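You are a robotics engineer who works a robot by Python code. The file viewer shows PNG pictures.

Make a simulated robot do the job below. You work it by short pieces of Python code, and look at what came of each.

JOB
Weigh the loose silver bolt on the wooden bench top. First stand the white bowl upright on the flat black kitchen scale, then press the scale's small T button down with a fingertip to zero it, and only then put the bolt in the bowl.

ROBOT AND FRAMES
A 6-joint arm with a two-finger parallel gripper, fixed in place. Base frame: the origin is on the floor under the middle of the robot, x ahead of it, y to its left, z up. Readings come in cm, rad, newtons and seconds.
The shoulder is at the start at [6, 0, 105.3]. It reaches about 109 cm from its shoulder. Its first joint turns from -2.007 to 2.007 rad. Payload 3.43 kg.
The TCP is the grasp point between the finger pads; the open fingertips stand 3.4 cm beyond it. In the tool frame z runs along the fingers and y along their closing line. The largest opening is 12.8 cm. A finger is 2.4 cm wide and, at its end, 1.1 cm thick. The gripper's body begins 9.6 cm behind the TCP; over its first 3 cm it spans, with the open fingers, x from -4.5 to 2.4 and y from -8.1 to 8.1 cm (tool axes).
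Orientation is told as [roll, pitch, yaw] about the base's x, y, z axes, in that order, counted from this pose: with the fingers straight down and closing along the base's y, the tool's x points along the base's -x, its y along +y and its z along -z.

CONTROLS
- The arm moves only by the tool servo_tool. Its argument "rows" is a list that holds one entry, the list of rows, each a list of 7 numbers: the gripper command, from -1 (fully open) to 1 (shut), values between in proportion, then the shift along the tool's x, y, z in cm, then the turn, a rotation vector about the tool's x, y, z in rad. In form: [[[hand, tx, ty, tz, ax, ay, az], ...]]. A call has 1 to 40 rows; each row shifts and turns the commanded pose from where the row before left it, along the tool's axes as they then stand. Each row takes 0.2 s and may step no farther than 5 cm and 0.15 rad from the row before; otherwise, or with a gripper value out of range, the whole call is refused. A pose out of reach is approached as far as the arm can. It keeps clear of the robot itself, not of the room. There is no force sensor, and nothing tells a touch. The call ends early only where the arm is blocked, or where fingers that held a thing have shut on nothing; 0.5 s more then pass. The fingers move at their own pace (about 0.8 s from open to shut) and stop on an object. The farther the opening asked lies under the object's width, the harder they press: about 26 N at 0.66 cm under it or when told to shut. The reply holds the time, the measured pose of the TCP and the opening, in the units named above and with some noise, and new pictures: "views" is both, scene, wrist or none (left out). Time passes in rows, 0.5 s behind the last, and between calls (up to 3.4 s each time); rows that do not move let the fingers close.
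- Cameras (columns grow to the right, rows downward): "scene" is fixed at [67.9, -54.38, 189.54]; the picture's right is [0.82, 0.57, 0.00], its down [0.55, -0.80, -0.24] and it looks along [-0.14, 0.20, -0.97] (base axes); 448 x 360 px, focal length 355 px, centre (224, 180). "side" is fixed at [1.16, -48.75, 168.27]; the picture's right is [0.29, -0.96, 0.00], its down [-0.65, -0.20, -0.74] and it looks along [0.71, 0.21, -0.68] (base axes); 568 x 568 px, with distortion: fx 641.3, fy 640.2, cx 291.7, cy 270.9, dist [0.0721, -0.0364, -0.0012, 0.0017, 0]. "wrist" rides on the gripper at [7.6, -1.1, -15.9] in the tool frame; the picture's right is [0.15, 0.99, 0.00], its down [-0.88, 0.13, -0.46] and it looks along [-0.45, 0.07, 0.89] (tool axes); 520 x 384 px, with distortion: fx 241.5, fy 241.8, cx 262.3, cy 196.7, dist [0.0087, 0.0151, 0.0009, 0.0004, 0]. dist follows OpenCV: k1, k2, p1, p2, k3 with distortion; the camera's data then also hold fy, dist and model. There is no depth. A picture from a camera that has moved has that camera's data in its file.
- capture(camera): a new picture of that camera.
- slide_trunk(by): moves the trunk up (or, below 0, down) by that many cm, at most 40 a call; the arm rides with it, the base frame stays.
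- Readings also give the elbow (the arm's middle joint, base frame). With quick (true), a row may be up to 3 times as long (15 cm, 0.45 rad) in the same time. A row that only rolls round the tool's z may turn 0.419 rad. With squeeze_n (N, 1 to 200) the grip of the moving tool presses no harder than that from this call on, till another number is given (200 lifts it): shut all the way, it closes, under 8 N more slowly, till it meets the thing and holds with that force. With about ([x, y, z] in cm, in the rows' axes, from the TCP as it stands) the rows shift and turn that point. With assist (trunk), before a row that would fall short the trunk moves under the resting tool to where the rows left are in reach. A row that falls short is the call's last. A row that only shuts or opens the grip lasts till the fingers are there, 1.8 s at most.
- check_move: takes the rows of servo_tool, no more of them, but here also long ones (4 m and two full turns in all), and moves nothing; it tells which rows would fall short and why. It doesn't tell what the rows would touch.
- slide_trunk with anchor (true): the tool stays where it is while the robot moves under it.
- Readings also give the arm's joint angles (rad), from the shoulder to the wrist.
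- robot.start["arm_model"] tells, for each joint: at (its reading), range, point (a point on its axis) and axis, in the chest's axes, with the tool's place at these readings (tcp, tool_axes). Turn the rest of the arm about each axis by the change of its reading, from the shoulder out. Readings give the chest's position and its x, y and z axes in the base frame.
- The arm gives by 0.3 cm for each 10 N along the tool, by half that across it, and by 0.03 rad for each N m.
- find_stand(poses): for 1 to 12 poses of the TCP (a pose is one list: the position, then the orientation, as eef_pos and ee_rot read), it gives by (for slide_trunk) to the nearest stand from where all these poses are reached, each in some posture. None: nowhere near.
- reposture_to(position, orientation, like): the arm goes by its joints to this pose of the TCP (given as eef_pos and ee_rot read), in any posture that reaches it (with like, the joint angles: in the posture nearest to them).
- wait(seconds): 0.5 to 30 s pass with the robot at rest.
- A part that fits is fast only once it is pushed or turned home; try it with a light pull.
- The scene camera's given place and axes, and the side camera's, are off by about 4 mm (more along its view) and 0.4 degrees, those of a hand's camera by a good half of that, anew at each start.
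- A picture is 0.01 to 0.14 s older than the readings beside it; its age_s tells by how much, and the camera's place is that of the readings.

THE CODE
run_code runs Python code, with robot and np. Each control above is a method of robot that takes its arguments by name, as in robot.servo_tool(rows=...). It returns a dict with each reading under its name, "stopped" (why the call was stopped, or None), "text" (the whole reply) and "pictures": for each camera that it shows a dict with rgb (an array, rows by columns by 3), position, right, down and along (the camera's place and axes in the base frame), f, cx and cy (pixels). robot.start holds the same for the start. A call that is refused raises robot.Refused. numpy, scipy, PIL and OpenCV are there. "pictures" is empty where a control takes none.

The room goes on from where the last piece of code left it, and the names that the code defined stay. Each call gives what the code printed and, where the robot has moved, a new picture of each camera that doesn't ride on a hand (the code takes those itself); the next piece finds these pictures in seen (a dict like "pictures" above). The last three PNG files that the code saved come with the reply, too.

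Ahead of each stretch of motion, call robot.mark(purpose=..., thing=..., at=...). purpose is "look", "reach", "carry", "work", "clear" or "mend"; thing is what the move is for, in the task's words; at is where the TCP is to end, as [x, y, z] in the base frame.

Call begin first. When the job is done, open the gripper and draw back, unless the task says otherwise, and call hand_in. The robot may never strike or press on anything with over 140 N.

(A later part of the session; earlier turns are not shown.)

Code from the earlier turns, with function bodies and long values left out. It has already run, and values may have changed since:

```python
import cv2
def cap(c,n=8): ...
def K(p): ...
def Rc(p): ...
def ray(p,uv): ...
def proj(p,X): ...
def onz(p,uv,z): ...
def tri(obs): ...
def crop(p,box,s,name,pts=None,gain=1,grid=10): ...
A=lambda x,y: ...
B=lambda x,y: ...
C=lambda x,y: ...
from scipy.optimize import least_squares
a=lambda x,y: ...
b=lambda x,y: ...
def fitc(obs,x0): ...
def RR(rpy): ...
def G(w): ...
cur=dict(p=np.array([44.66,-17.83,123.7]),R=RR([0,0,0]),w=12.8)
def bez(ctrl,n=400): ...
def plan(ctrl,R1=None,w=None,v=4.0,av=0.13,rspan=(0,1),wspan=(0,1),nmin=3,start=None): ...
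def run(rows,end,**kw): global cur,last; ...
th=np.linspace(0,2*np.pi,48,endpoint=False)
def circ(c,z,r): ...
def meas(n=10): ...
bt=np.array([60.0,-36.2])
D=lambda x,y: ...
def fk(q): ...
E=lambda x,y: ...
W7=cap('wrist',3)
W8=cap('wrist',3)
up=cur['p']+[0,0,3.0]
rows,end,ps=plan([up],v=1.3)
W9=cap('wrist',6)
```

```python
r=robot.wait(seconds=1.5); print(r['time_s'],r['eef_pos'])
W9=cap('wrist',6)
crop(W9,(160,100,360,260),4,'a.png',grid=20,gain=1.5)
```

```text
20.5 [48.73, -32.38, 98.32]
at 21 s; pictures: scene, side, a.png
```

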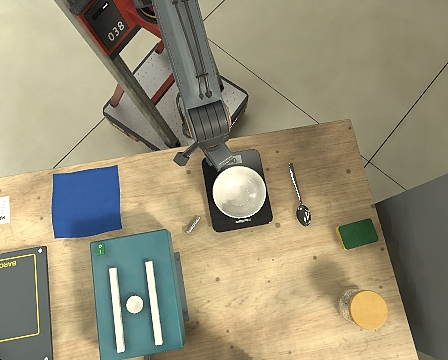

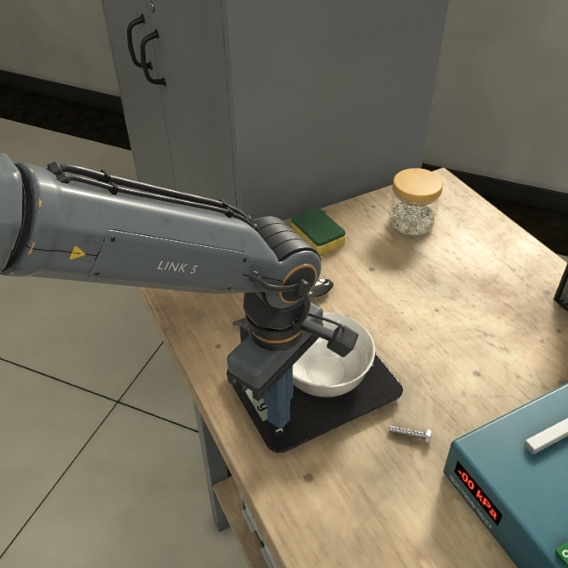

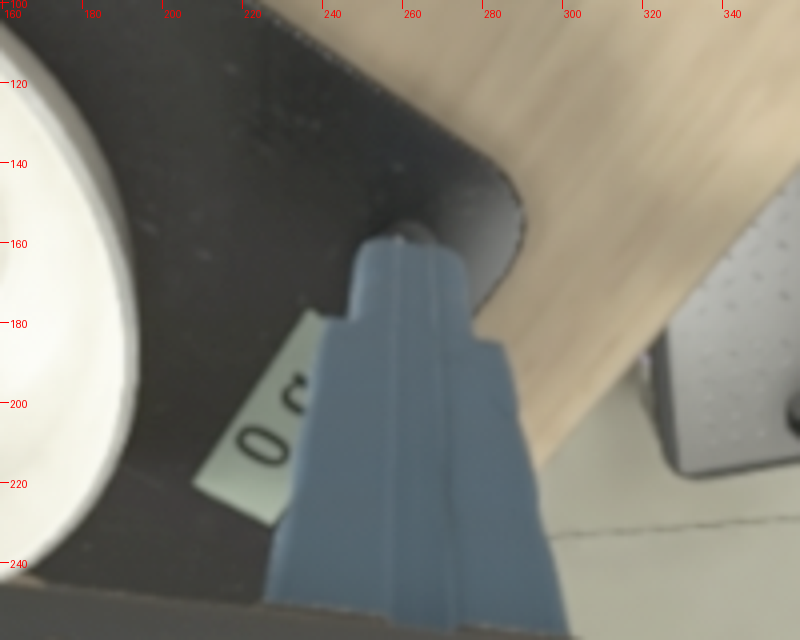

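```python
cur['p']=np.array([48.73,-32.42,98.3])
Rk=RR([0,0,np.pi/2])
pk=np.array([54.45,-50.0,94.25])
rows,end,ps=plan([[47.5,-41,102],[53,-50,104.5],pk+[0,0,4.5]],Rk,3.6,v=3.2,rspan=(0,.8),wspan=(.35,.85))
print(np.c_[ps,np.linalg.norm(ps[:,:2]-bt,axis=1)-7].round(1))
assert (np.linalg.norm(ps[:,:2]-bt,axis=1)-7).min()>3.8
robot.mark(purpose='reach',thing='silver bolt',at=pk.tolist())
run(rows,end)
print(fk(last['joint angles']))
W10=cap('wrist',6)
crop(W10,(160,60,360,240),5,'a.png',grid=20,pts=proj(W10,np.array([[54.42,-46.93,91.3],[54.42,-52.57,91.7]])))
```

```text
[[ 48.6 -33.1  98.6   4.8]
 [ 48.6 -35.1  99.4   4.5]
 [ 48.8 -37.9 100.5   4.4]
 [ 49.4 -40.9 101.4   4.6]
 [ 50.4 -43.9 102.    5.3]
 [ 51.7 -46.7 102.1   6.4]
 [ 53.3 -49.1 101.2   7.5]
 [ 54.2 -49.9  99.5   7.9]
 [ 54.4 -50.   98.8   7.9]]
stopped None t 22.7 pos [54.36, -50.22, 98.62] aim [ 54.45 -50.    98.75] rot [0.004, 0.001, 1.568] aim [0.    0.    1.571] w 3.6 q [0.801, 0.672, 0.0, 1.292, -0.003, 1.18, -2.368] chest [6.06, 0.01, 105.67]
[ 54.48173507 -50.05713362  98.19268571]
at 23 s; pictures: scene, side, a.png
```

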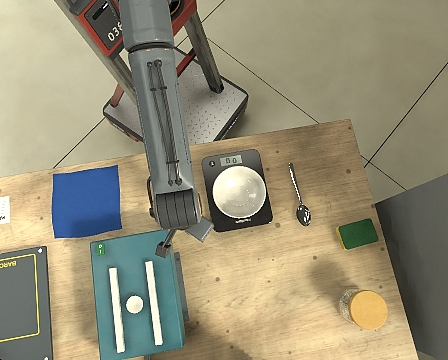

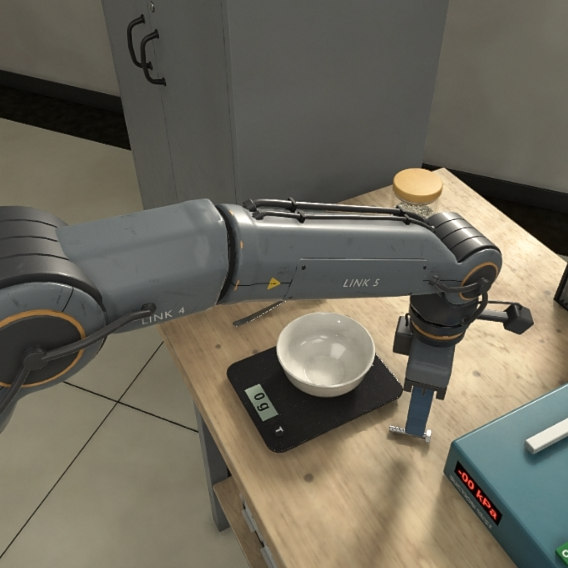

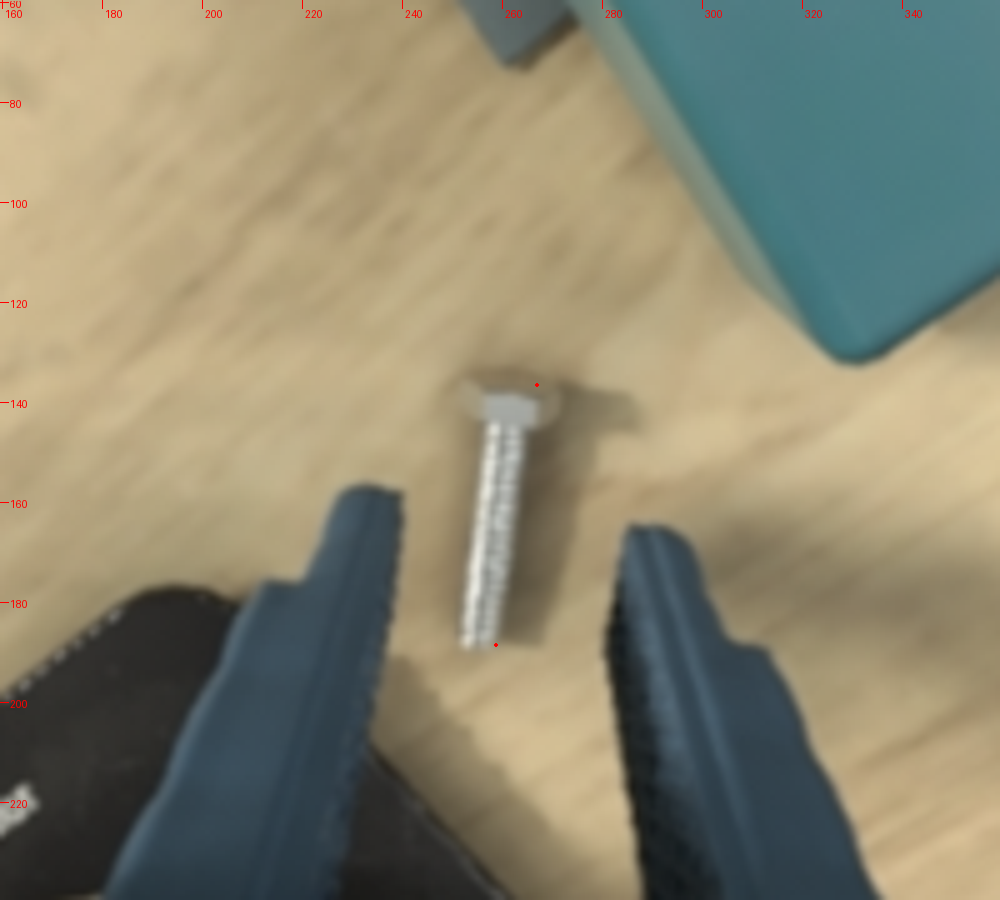

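```python
H=lambda x,y:(160+x/5-.5,60+y/5-.5)
t1=onz(W10,H(480,648),91.35); t2=onz(W10,H(507,420),91.65); print(t1,t2,np.degrees(np.arctan2(*(t1-t2)[[1,0]])))
print(W10['position']-RR(last['ee_rot'])@np.array([7.6,-1.1,-15.9]))
f1=onz(W10,H(403,492),98.65-3.2);f2=onz(W10,H(628,524),98.65-3.2);print(f1,f2,(f1+f2)/2)
print(np.linalg.norm(onz(W10,H(473,540),91.5)-onz(W10,H(516,544),91.5)))
```

```text
[ 54.74990101 -46.82443332  91.35      ] [ 54.88542396 -51.81809894  91.65      ] 91.55456697847545
[ 54.56762112 -50.19267515  98.62693514]
[ 56.54195586 -51.3849205   95.45      ] [ 52.78458018 -51.37004169  95.45      ] [ 54.66326802 -51.37748109  95.45      ]
0.8723933925227884
at 23 s; pictures: none, as the robot has not moved
```

```python
cur['p']=np.array([54.45,-50.12,98.6]); cur['R']=Rk
Rk2=RR([0,0,np.radians(91.5)])
pk=cur['p']+[0.18,0.1,-4.45]
robot.mark(purpose='reach',thing='silver bolt',at=pk.tolist())
rows,end,ps=plan([pk],Rk2,2.8,v=1.3)
rows+=[[G(1.8),0,0,0,0,0,0],[1,0,0,0,0,0,0]]; end['w']=0
run(rows,end)
print(fk(last['joint angles']))
W11=cap('wrist',6);S11=cap('side',6)
crop(W11,(160,60,360,240),5,'a.png',grid=20)
crop(S11,(360,380,470,470),8,'b.png')
```

```text
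stopped None t 25.0 pos [54.63, -50.09, 94.3] aim [ 54.63 -50.02  94.15] rot [0.004, -0.002, 1.595] aim [0.    0.    1.597] w 0.84 q [0.799, 0.714, 0.0, 1.328, -0.003, 1.105, -2.393] chest [6.05, 0.01, 105.67]
[ 54.64654964 -50.02330874  93.82523193]
at 25 s; pictures: scene, side, a.png, b.png
```

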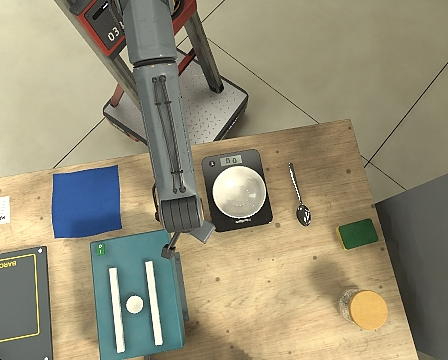

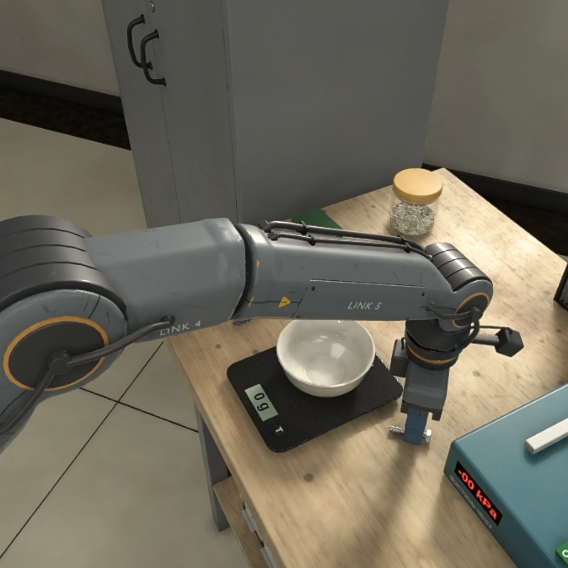

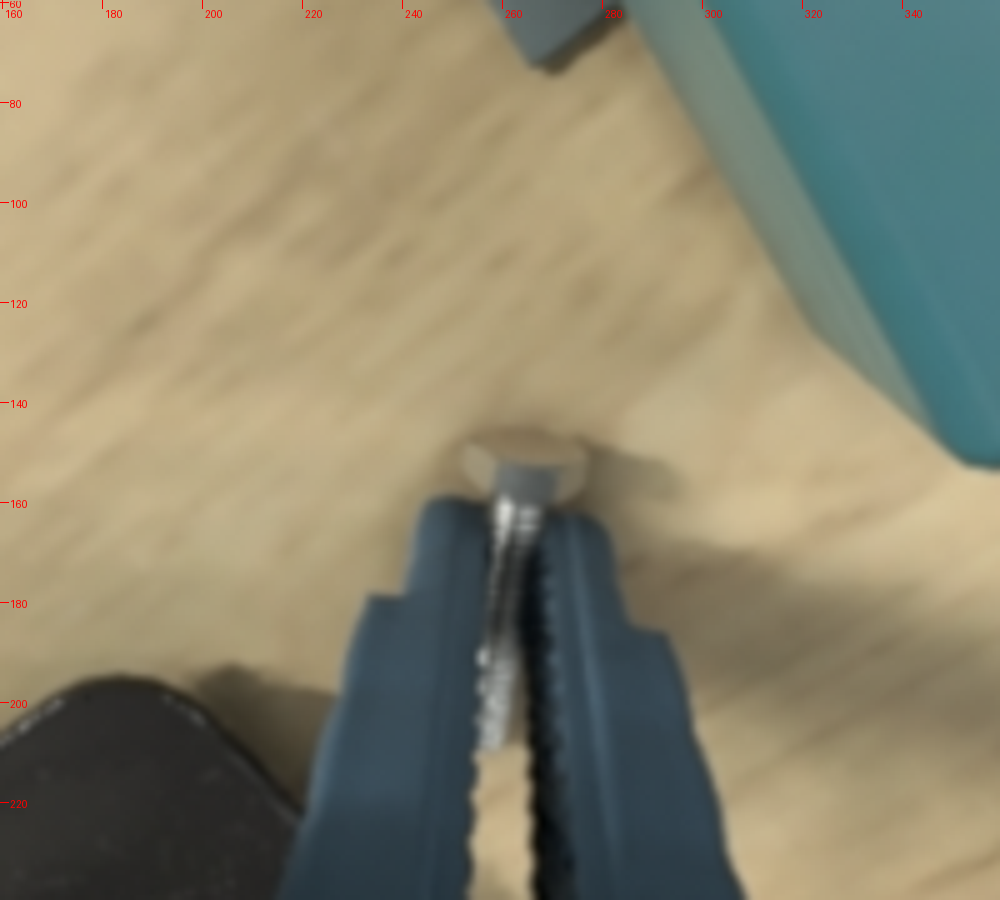

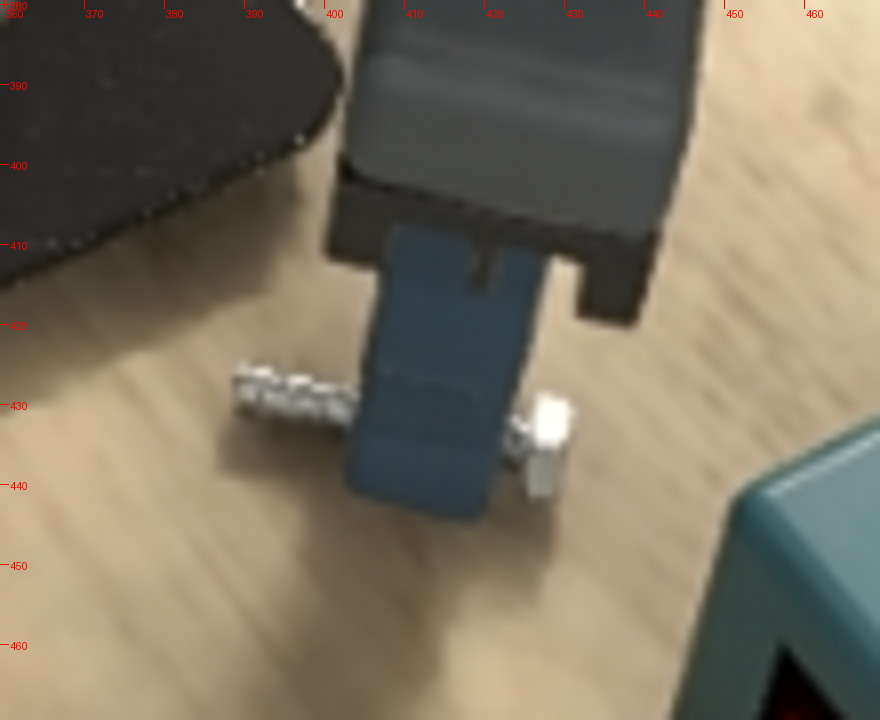

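```python
J=lambda x,y:(x/2-.5,y/2-.5)
Sc=cap('scene',6)
def edgepts(p,c,z):
    out=[]
    g=p['rgb'].astype(np.float32).min(2)
    for t in th:
        rr=np.linspace(6.3,7.9,33); uv=proj(p,np.c_[c[0]+rr*np.cos(t),c[1]+rr*np.sin(t),z+0*rr]).astype(np.float32)
        v=cv2.remap(g,uv[None,:,0],uv[None,:,1],cv2.INTER_LINEAR)[0]
        i=np.argmin(v[4:]-v[:-4])+2; out.append(uv[i])
    return np.array(out)
ep=np.array([onz(Sc,u+[.4,-.5],98.44)[:2] for u in edgepts(Sc,bt,98.44)])
f=least_squares(lambda x:np.linalg.norm(ep-x[:2],axis=1)-x[2],[60,-36,7]).x; print(f)
assert np.linalg.norm(f[:2]-bt)<.8
cur['p']=np.array([54.63,-50.06,94.25])
pd=np.array([f[0]+.1,f[1]-.25,96.7])
rows,end,ps=plan([cur['p']+[0,0,11],[55,-48,109],pd+[0,0,13],pd+[0,0,6],pd],v=2.6)
print(np.c_[ps,np.linalg.norm(ps[:,:2]-f[:2],axis=1)].round(1))
for q in ps:
    d=np.linalg.norm(q[:2]-f[:2])
    if 3<d<11: assert q[2]-3.5>99.9
robot.mark(purpose='carry',thing='silver bolt',at=pd.tolist())
run(rows,end)
print(fk(last['joint angles']))
W12=cap('wrist',6)
crop(W12,(120,40,440,270),3,'a.png',grid=20)
```

```text
[ 60.12137685 -36.0617831    7.00955578]
[[ 54.6 -50.1  94.6  15. ]
 [ 54.6 -50.   95.7  15. ]
 [ 54.7 -50.   97.3  14.9]
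 [ 54.7 -49.7  99.4  14.7]
 [ 54.9 -49.2 101.8  14.1]
 [ 55.3 -48.  104.1  12.9]
 [ 56.  -46.3 105.8  11. ]
 [ 56.9 -44.  106.7   8.6]
 [ 57.9 -41.7 106.7   6. ]
 [ 58.8 -39.5 105.8   3.7]
 [ 59.6 -37.8 104.1   1.8]
 [ 60.  -36.8 101.9   0.7]
 [ 60.2 -36.4  99.8   0.4]
 [ 60.2 -36.3  98.1   0.3]
 [ 60.2 -36.3  97.1   0.3]
 [ 60.2 -36.3  96.7   0.3]]
stopped None t 28.6 pos [60.15, -36.39, 96.69] aim [ 60.22 -36.31  96.7 ] rot [0.0, -0.003, 1.595] aim [0.    0.    1.597] w 0.84 q [0.592, 0.581, 0.0, 1.496, 0.003, 1.065, -2.187] chest [6.05, 0.01, 105.67]
[ 60.18400781 -36.3111467   96.26169206]
at 29 s; pictures: scene, side, a.png
```

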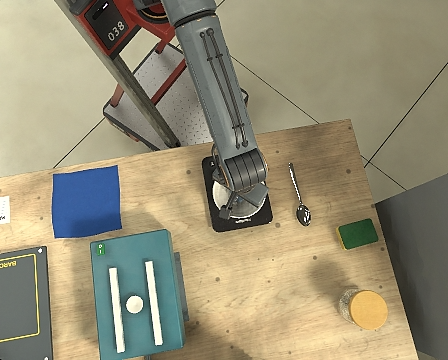

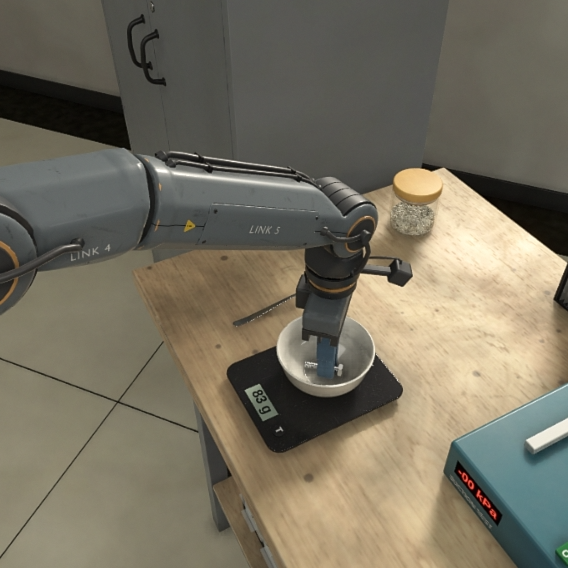

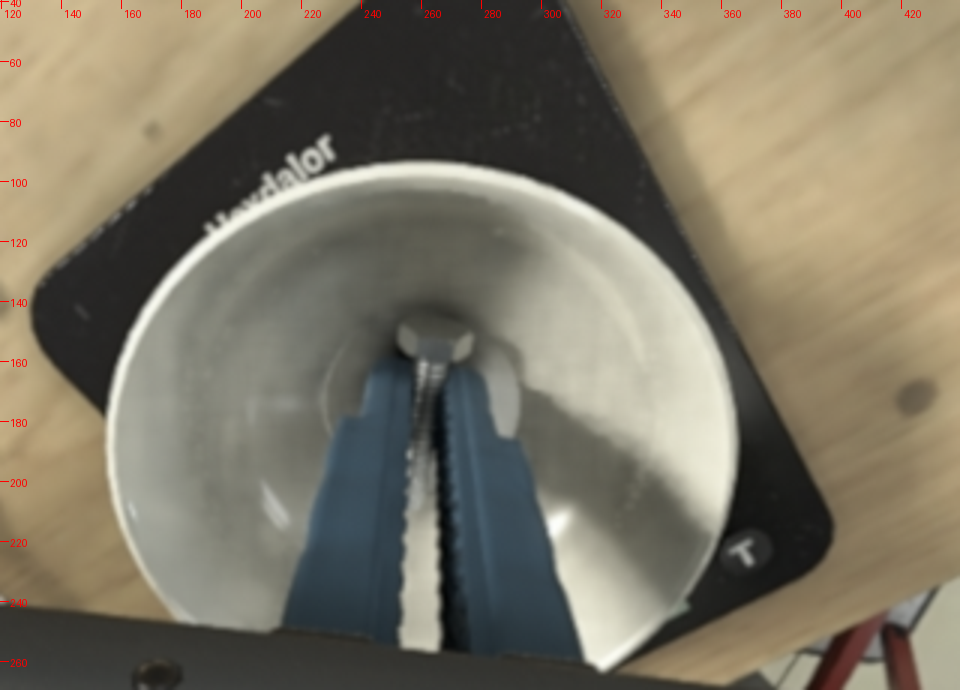

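```python
cur['p']=np.array([60.18,-36.33,96.7]);cur['w']=2.3
fin=np.array([55.0,-27.0,118.0])
robot.mark(purpose='clear',thing='silver bolt',at=fin.tolist())
rows,end,ps=plan([cur['p']+[0,0,10],cur['p']+[0,0,18],fin],None,12.8,v=3.2,wspan=(.4,.95))
print(ps.round(1))
run([[G(2.3),0,0,0,0,0,0]]+rows,end)
robot.wait(seconds=1.0)
S13=cap('side',6);W13=cap('wrist',6)
crop(S13,(215,290,425,470),5,'a.png')
crop(W13,(0,0,520,384),2,'b.png',grid=20)
```

```text
[[ 60.2 -36.3  97.3]
 [ 60.2 -36.3  99.2]
 [ 60.2 -36.3 101.9]
 [ 60.  -36.1 105. ]
 [ 59.8 -35.6 108.1]
 [ 59.3 -34.7 111.1]
 [ 58.4 -33.2 113.8]
 [ 57.3 -31.1 115.8]
 [ 56.1 -29.  117.1]
 [ 55.3 -27.5 117.8]
 [ 55.  -27.  118. ]]
stopped None t 31.8 pos [54.79, -26.94, 118.07] aim [ 55. -27. 118.] rot [-0.002, 0.004, 1.594] aim [0.    0.    1.597] w 12.83 q [0.503, 0.23, 0.0, 1.499, -0.003, 1.41, -2.096] chest [6.05, 0.02, 105.67]
at 33 s; pictures: scene, side, a.png, b.png
```

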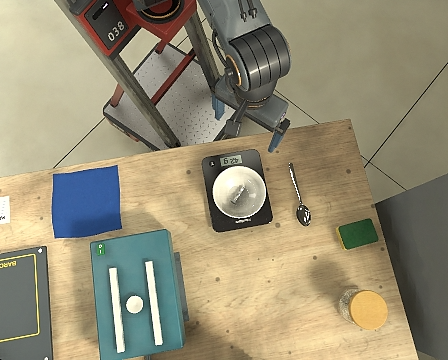

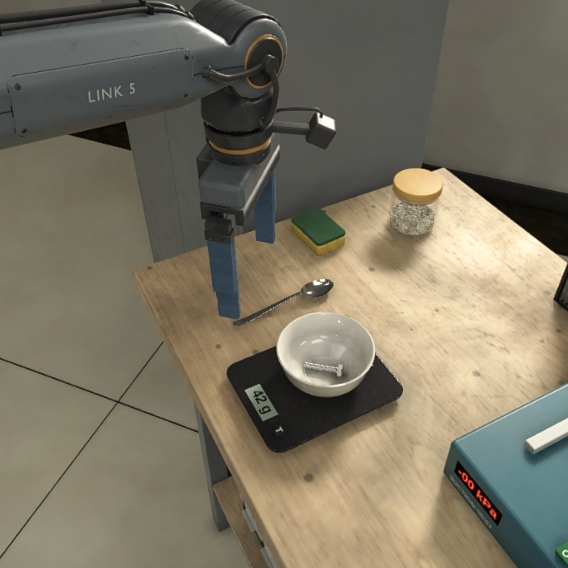

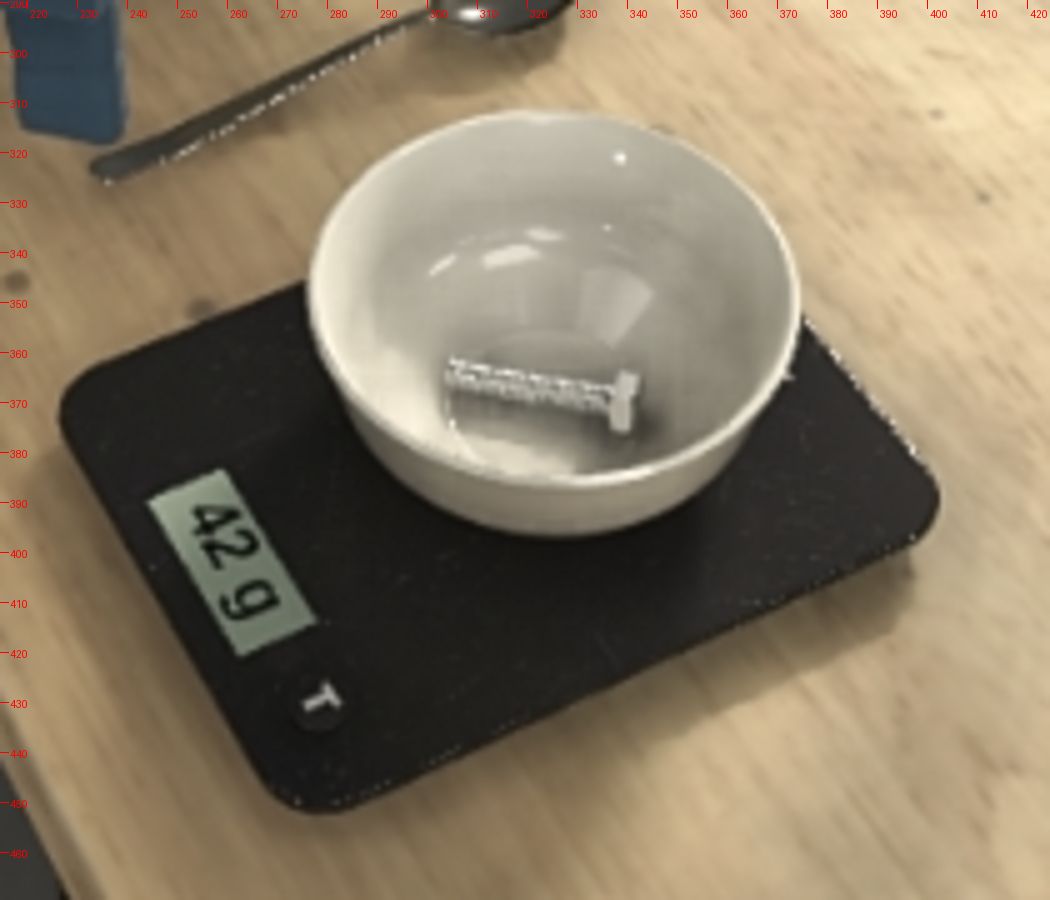

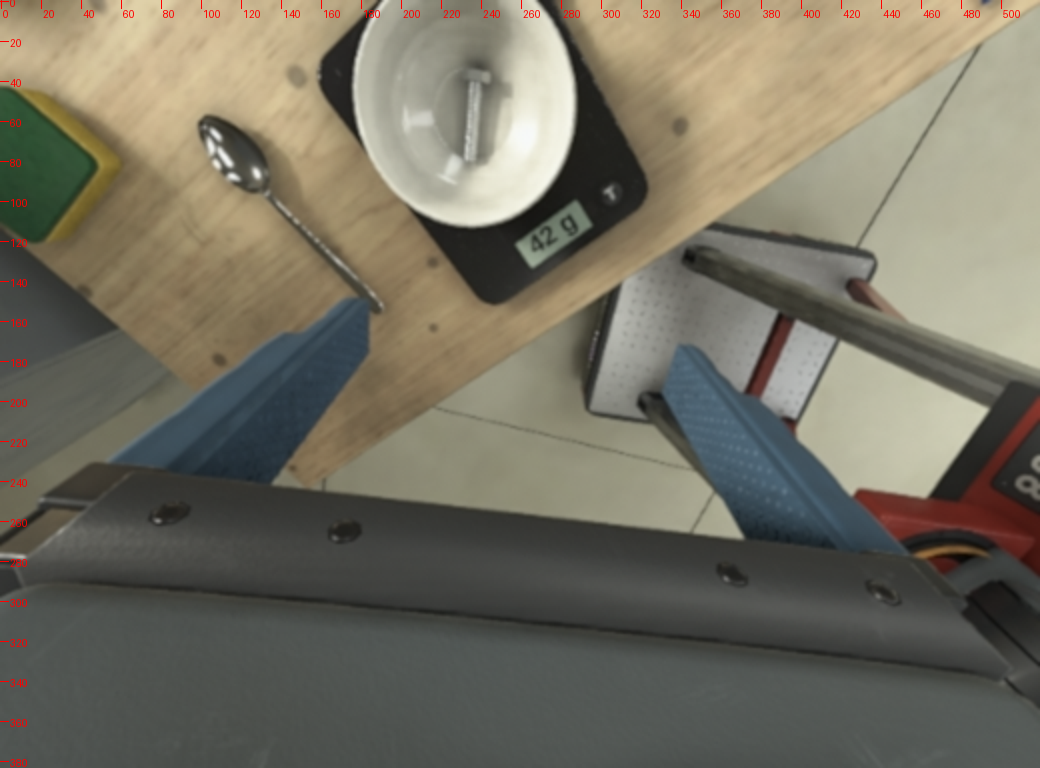

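Request:
hand_in()

```text
Handed in.
```

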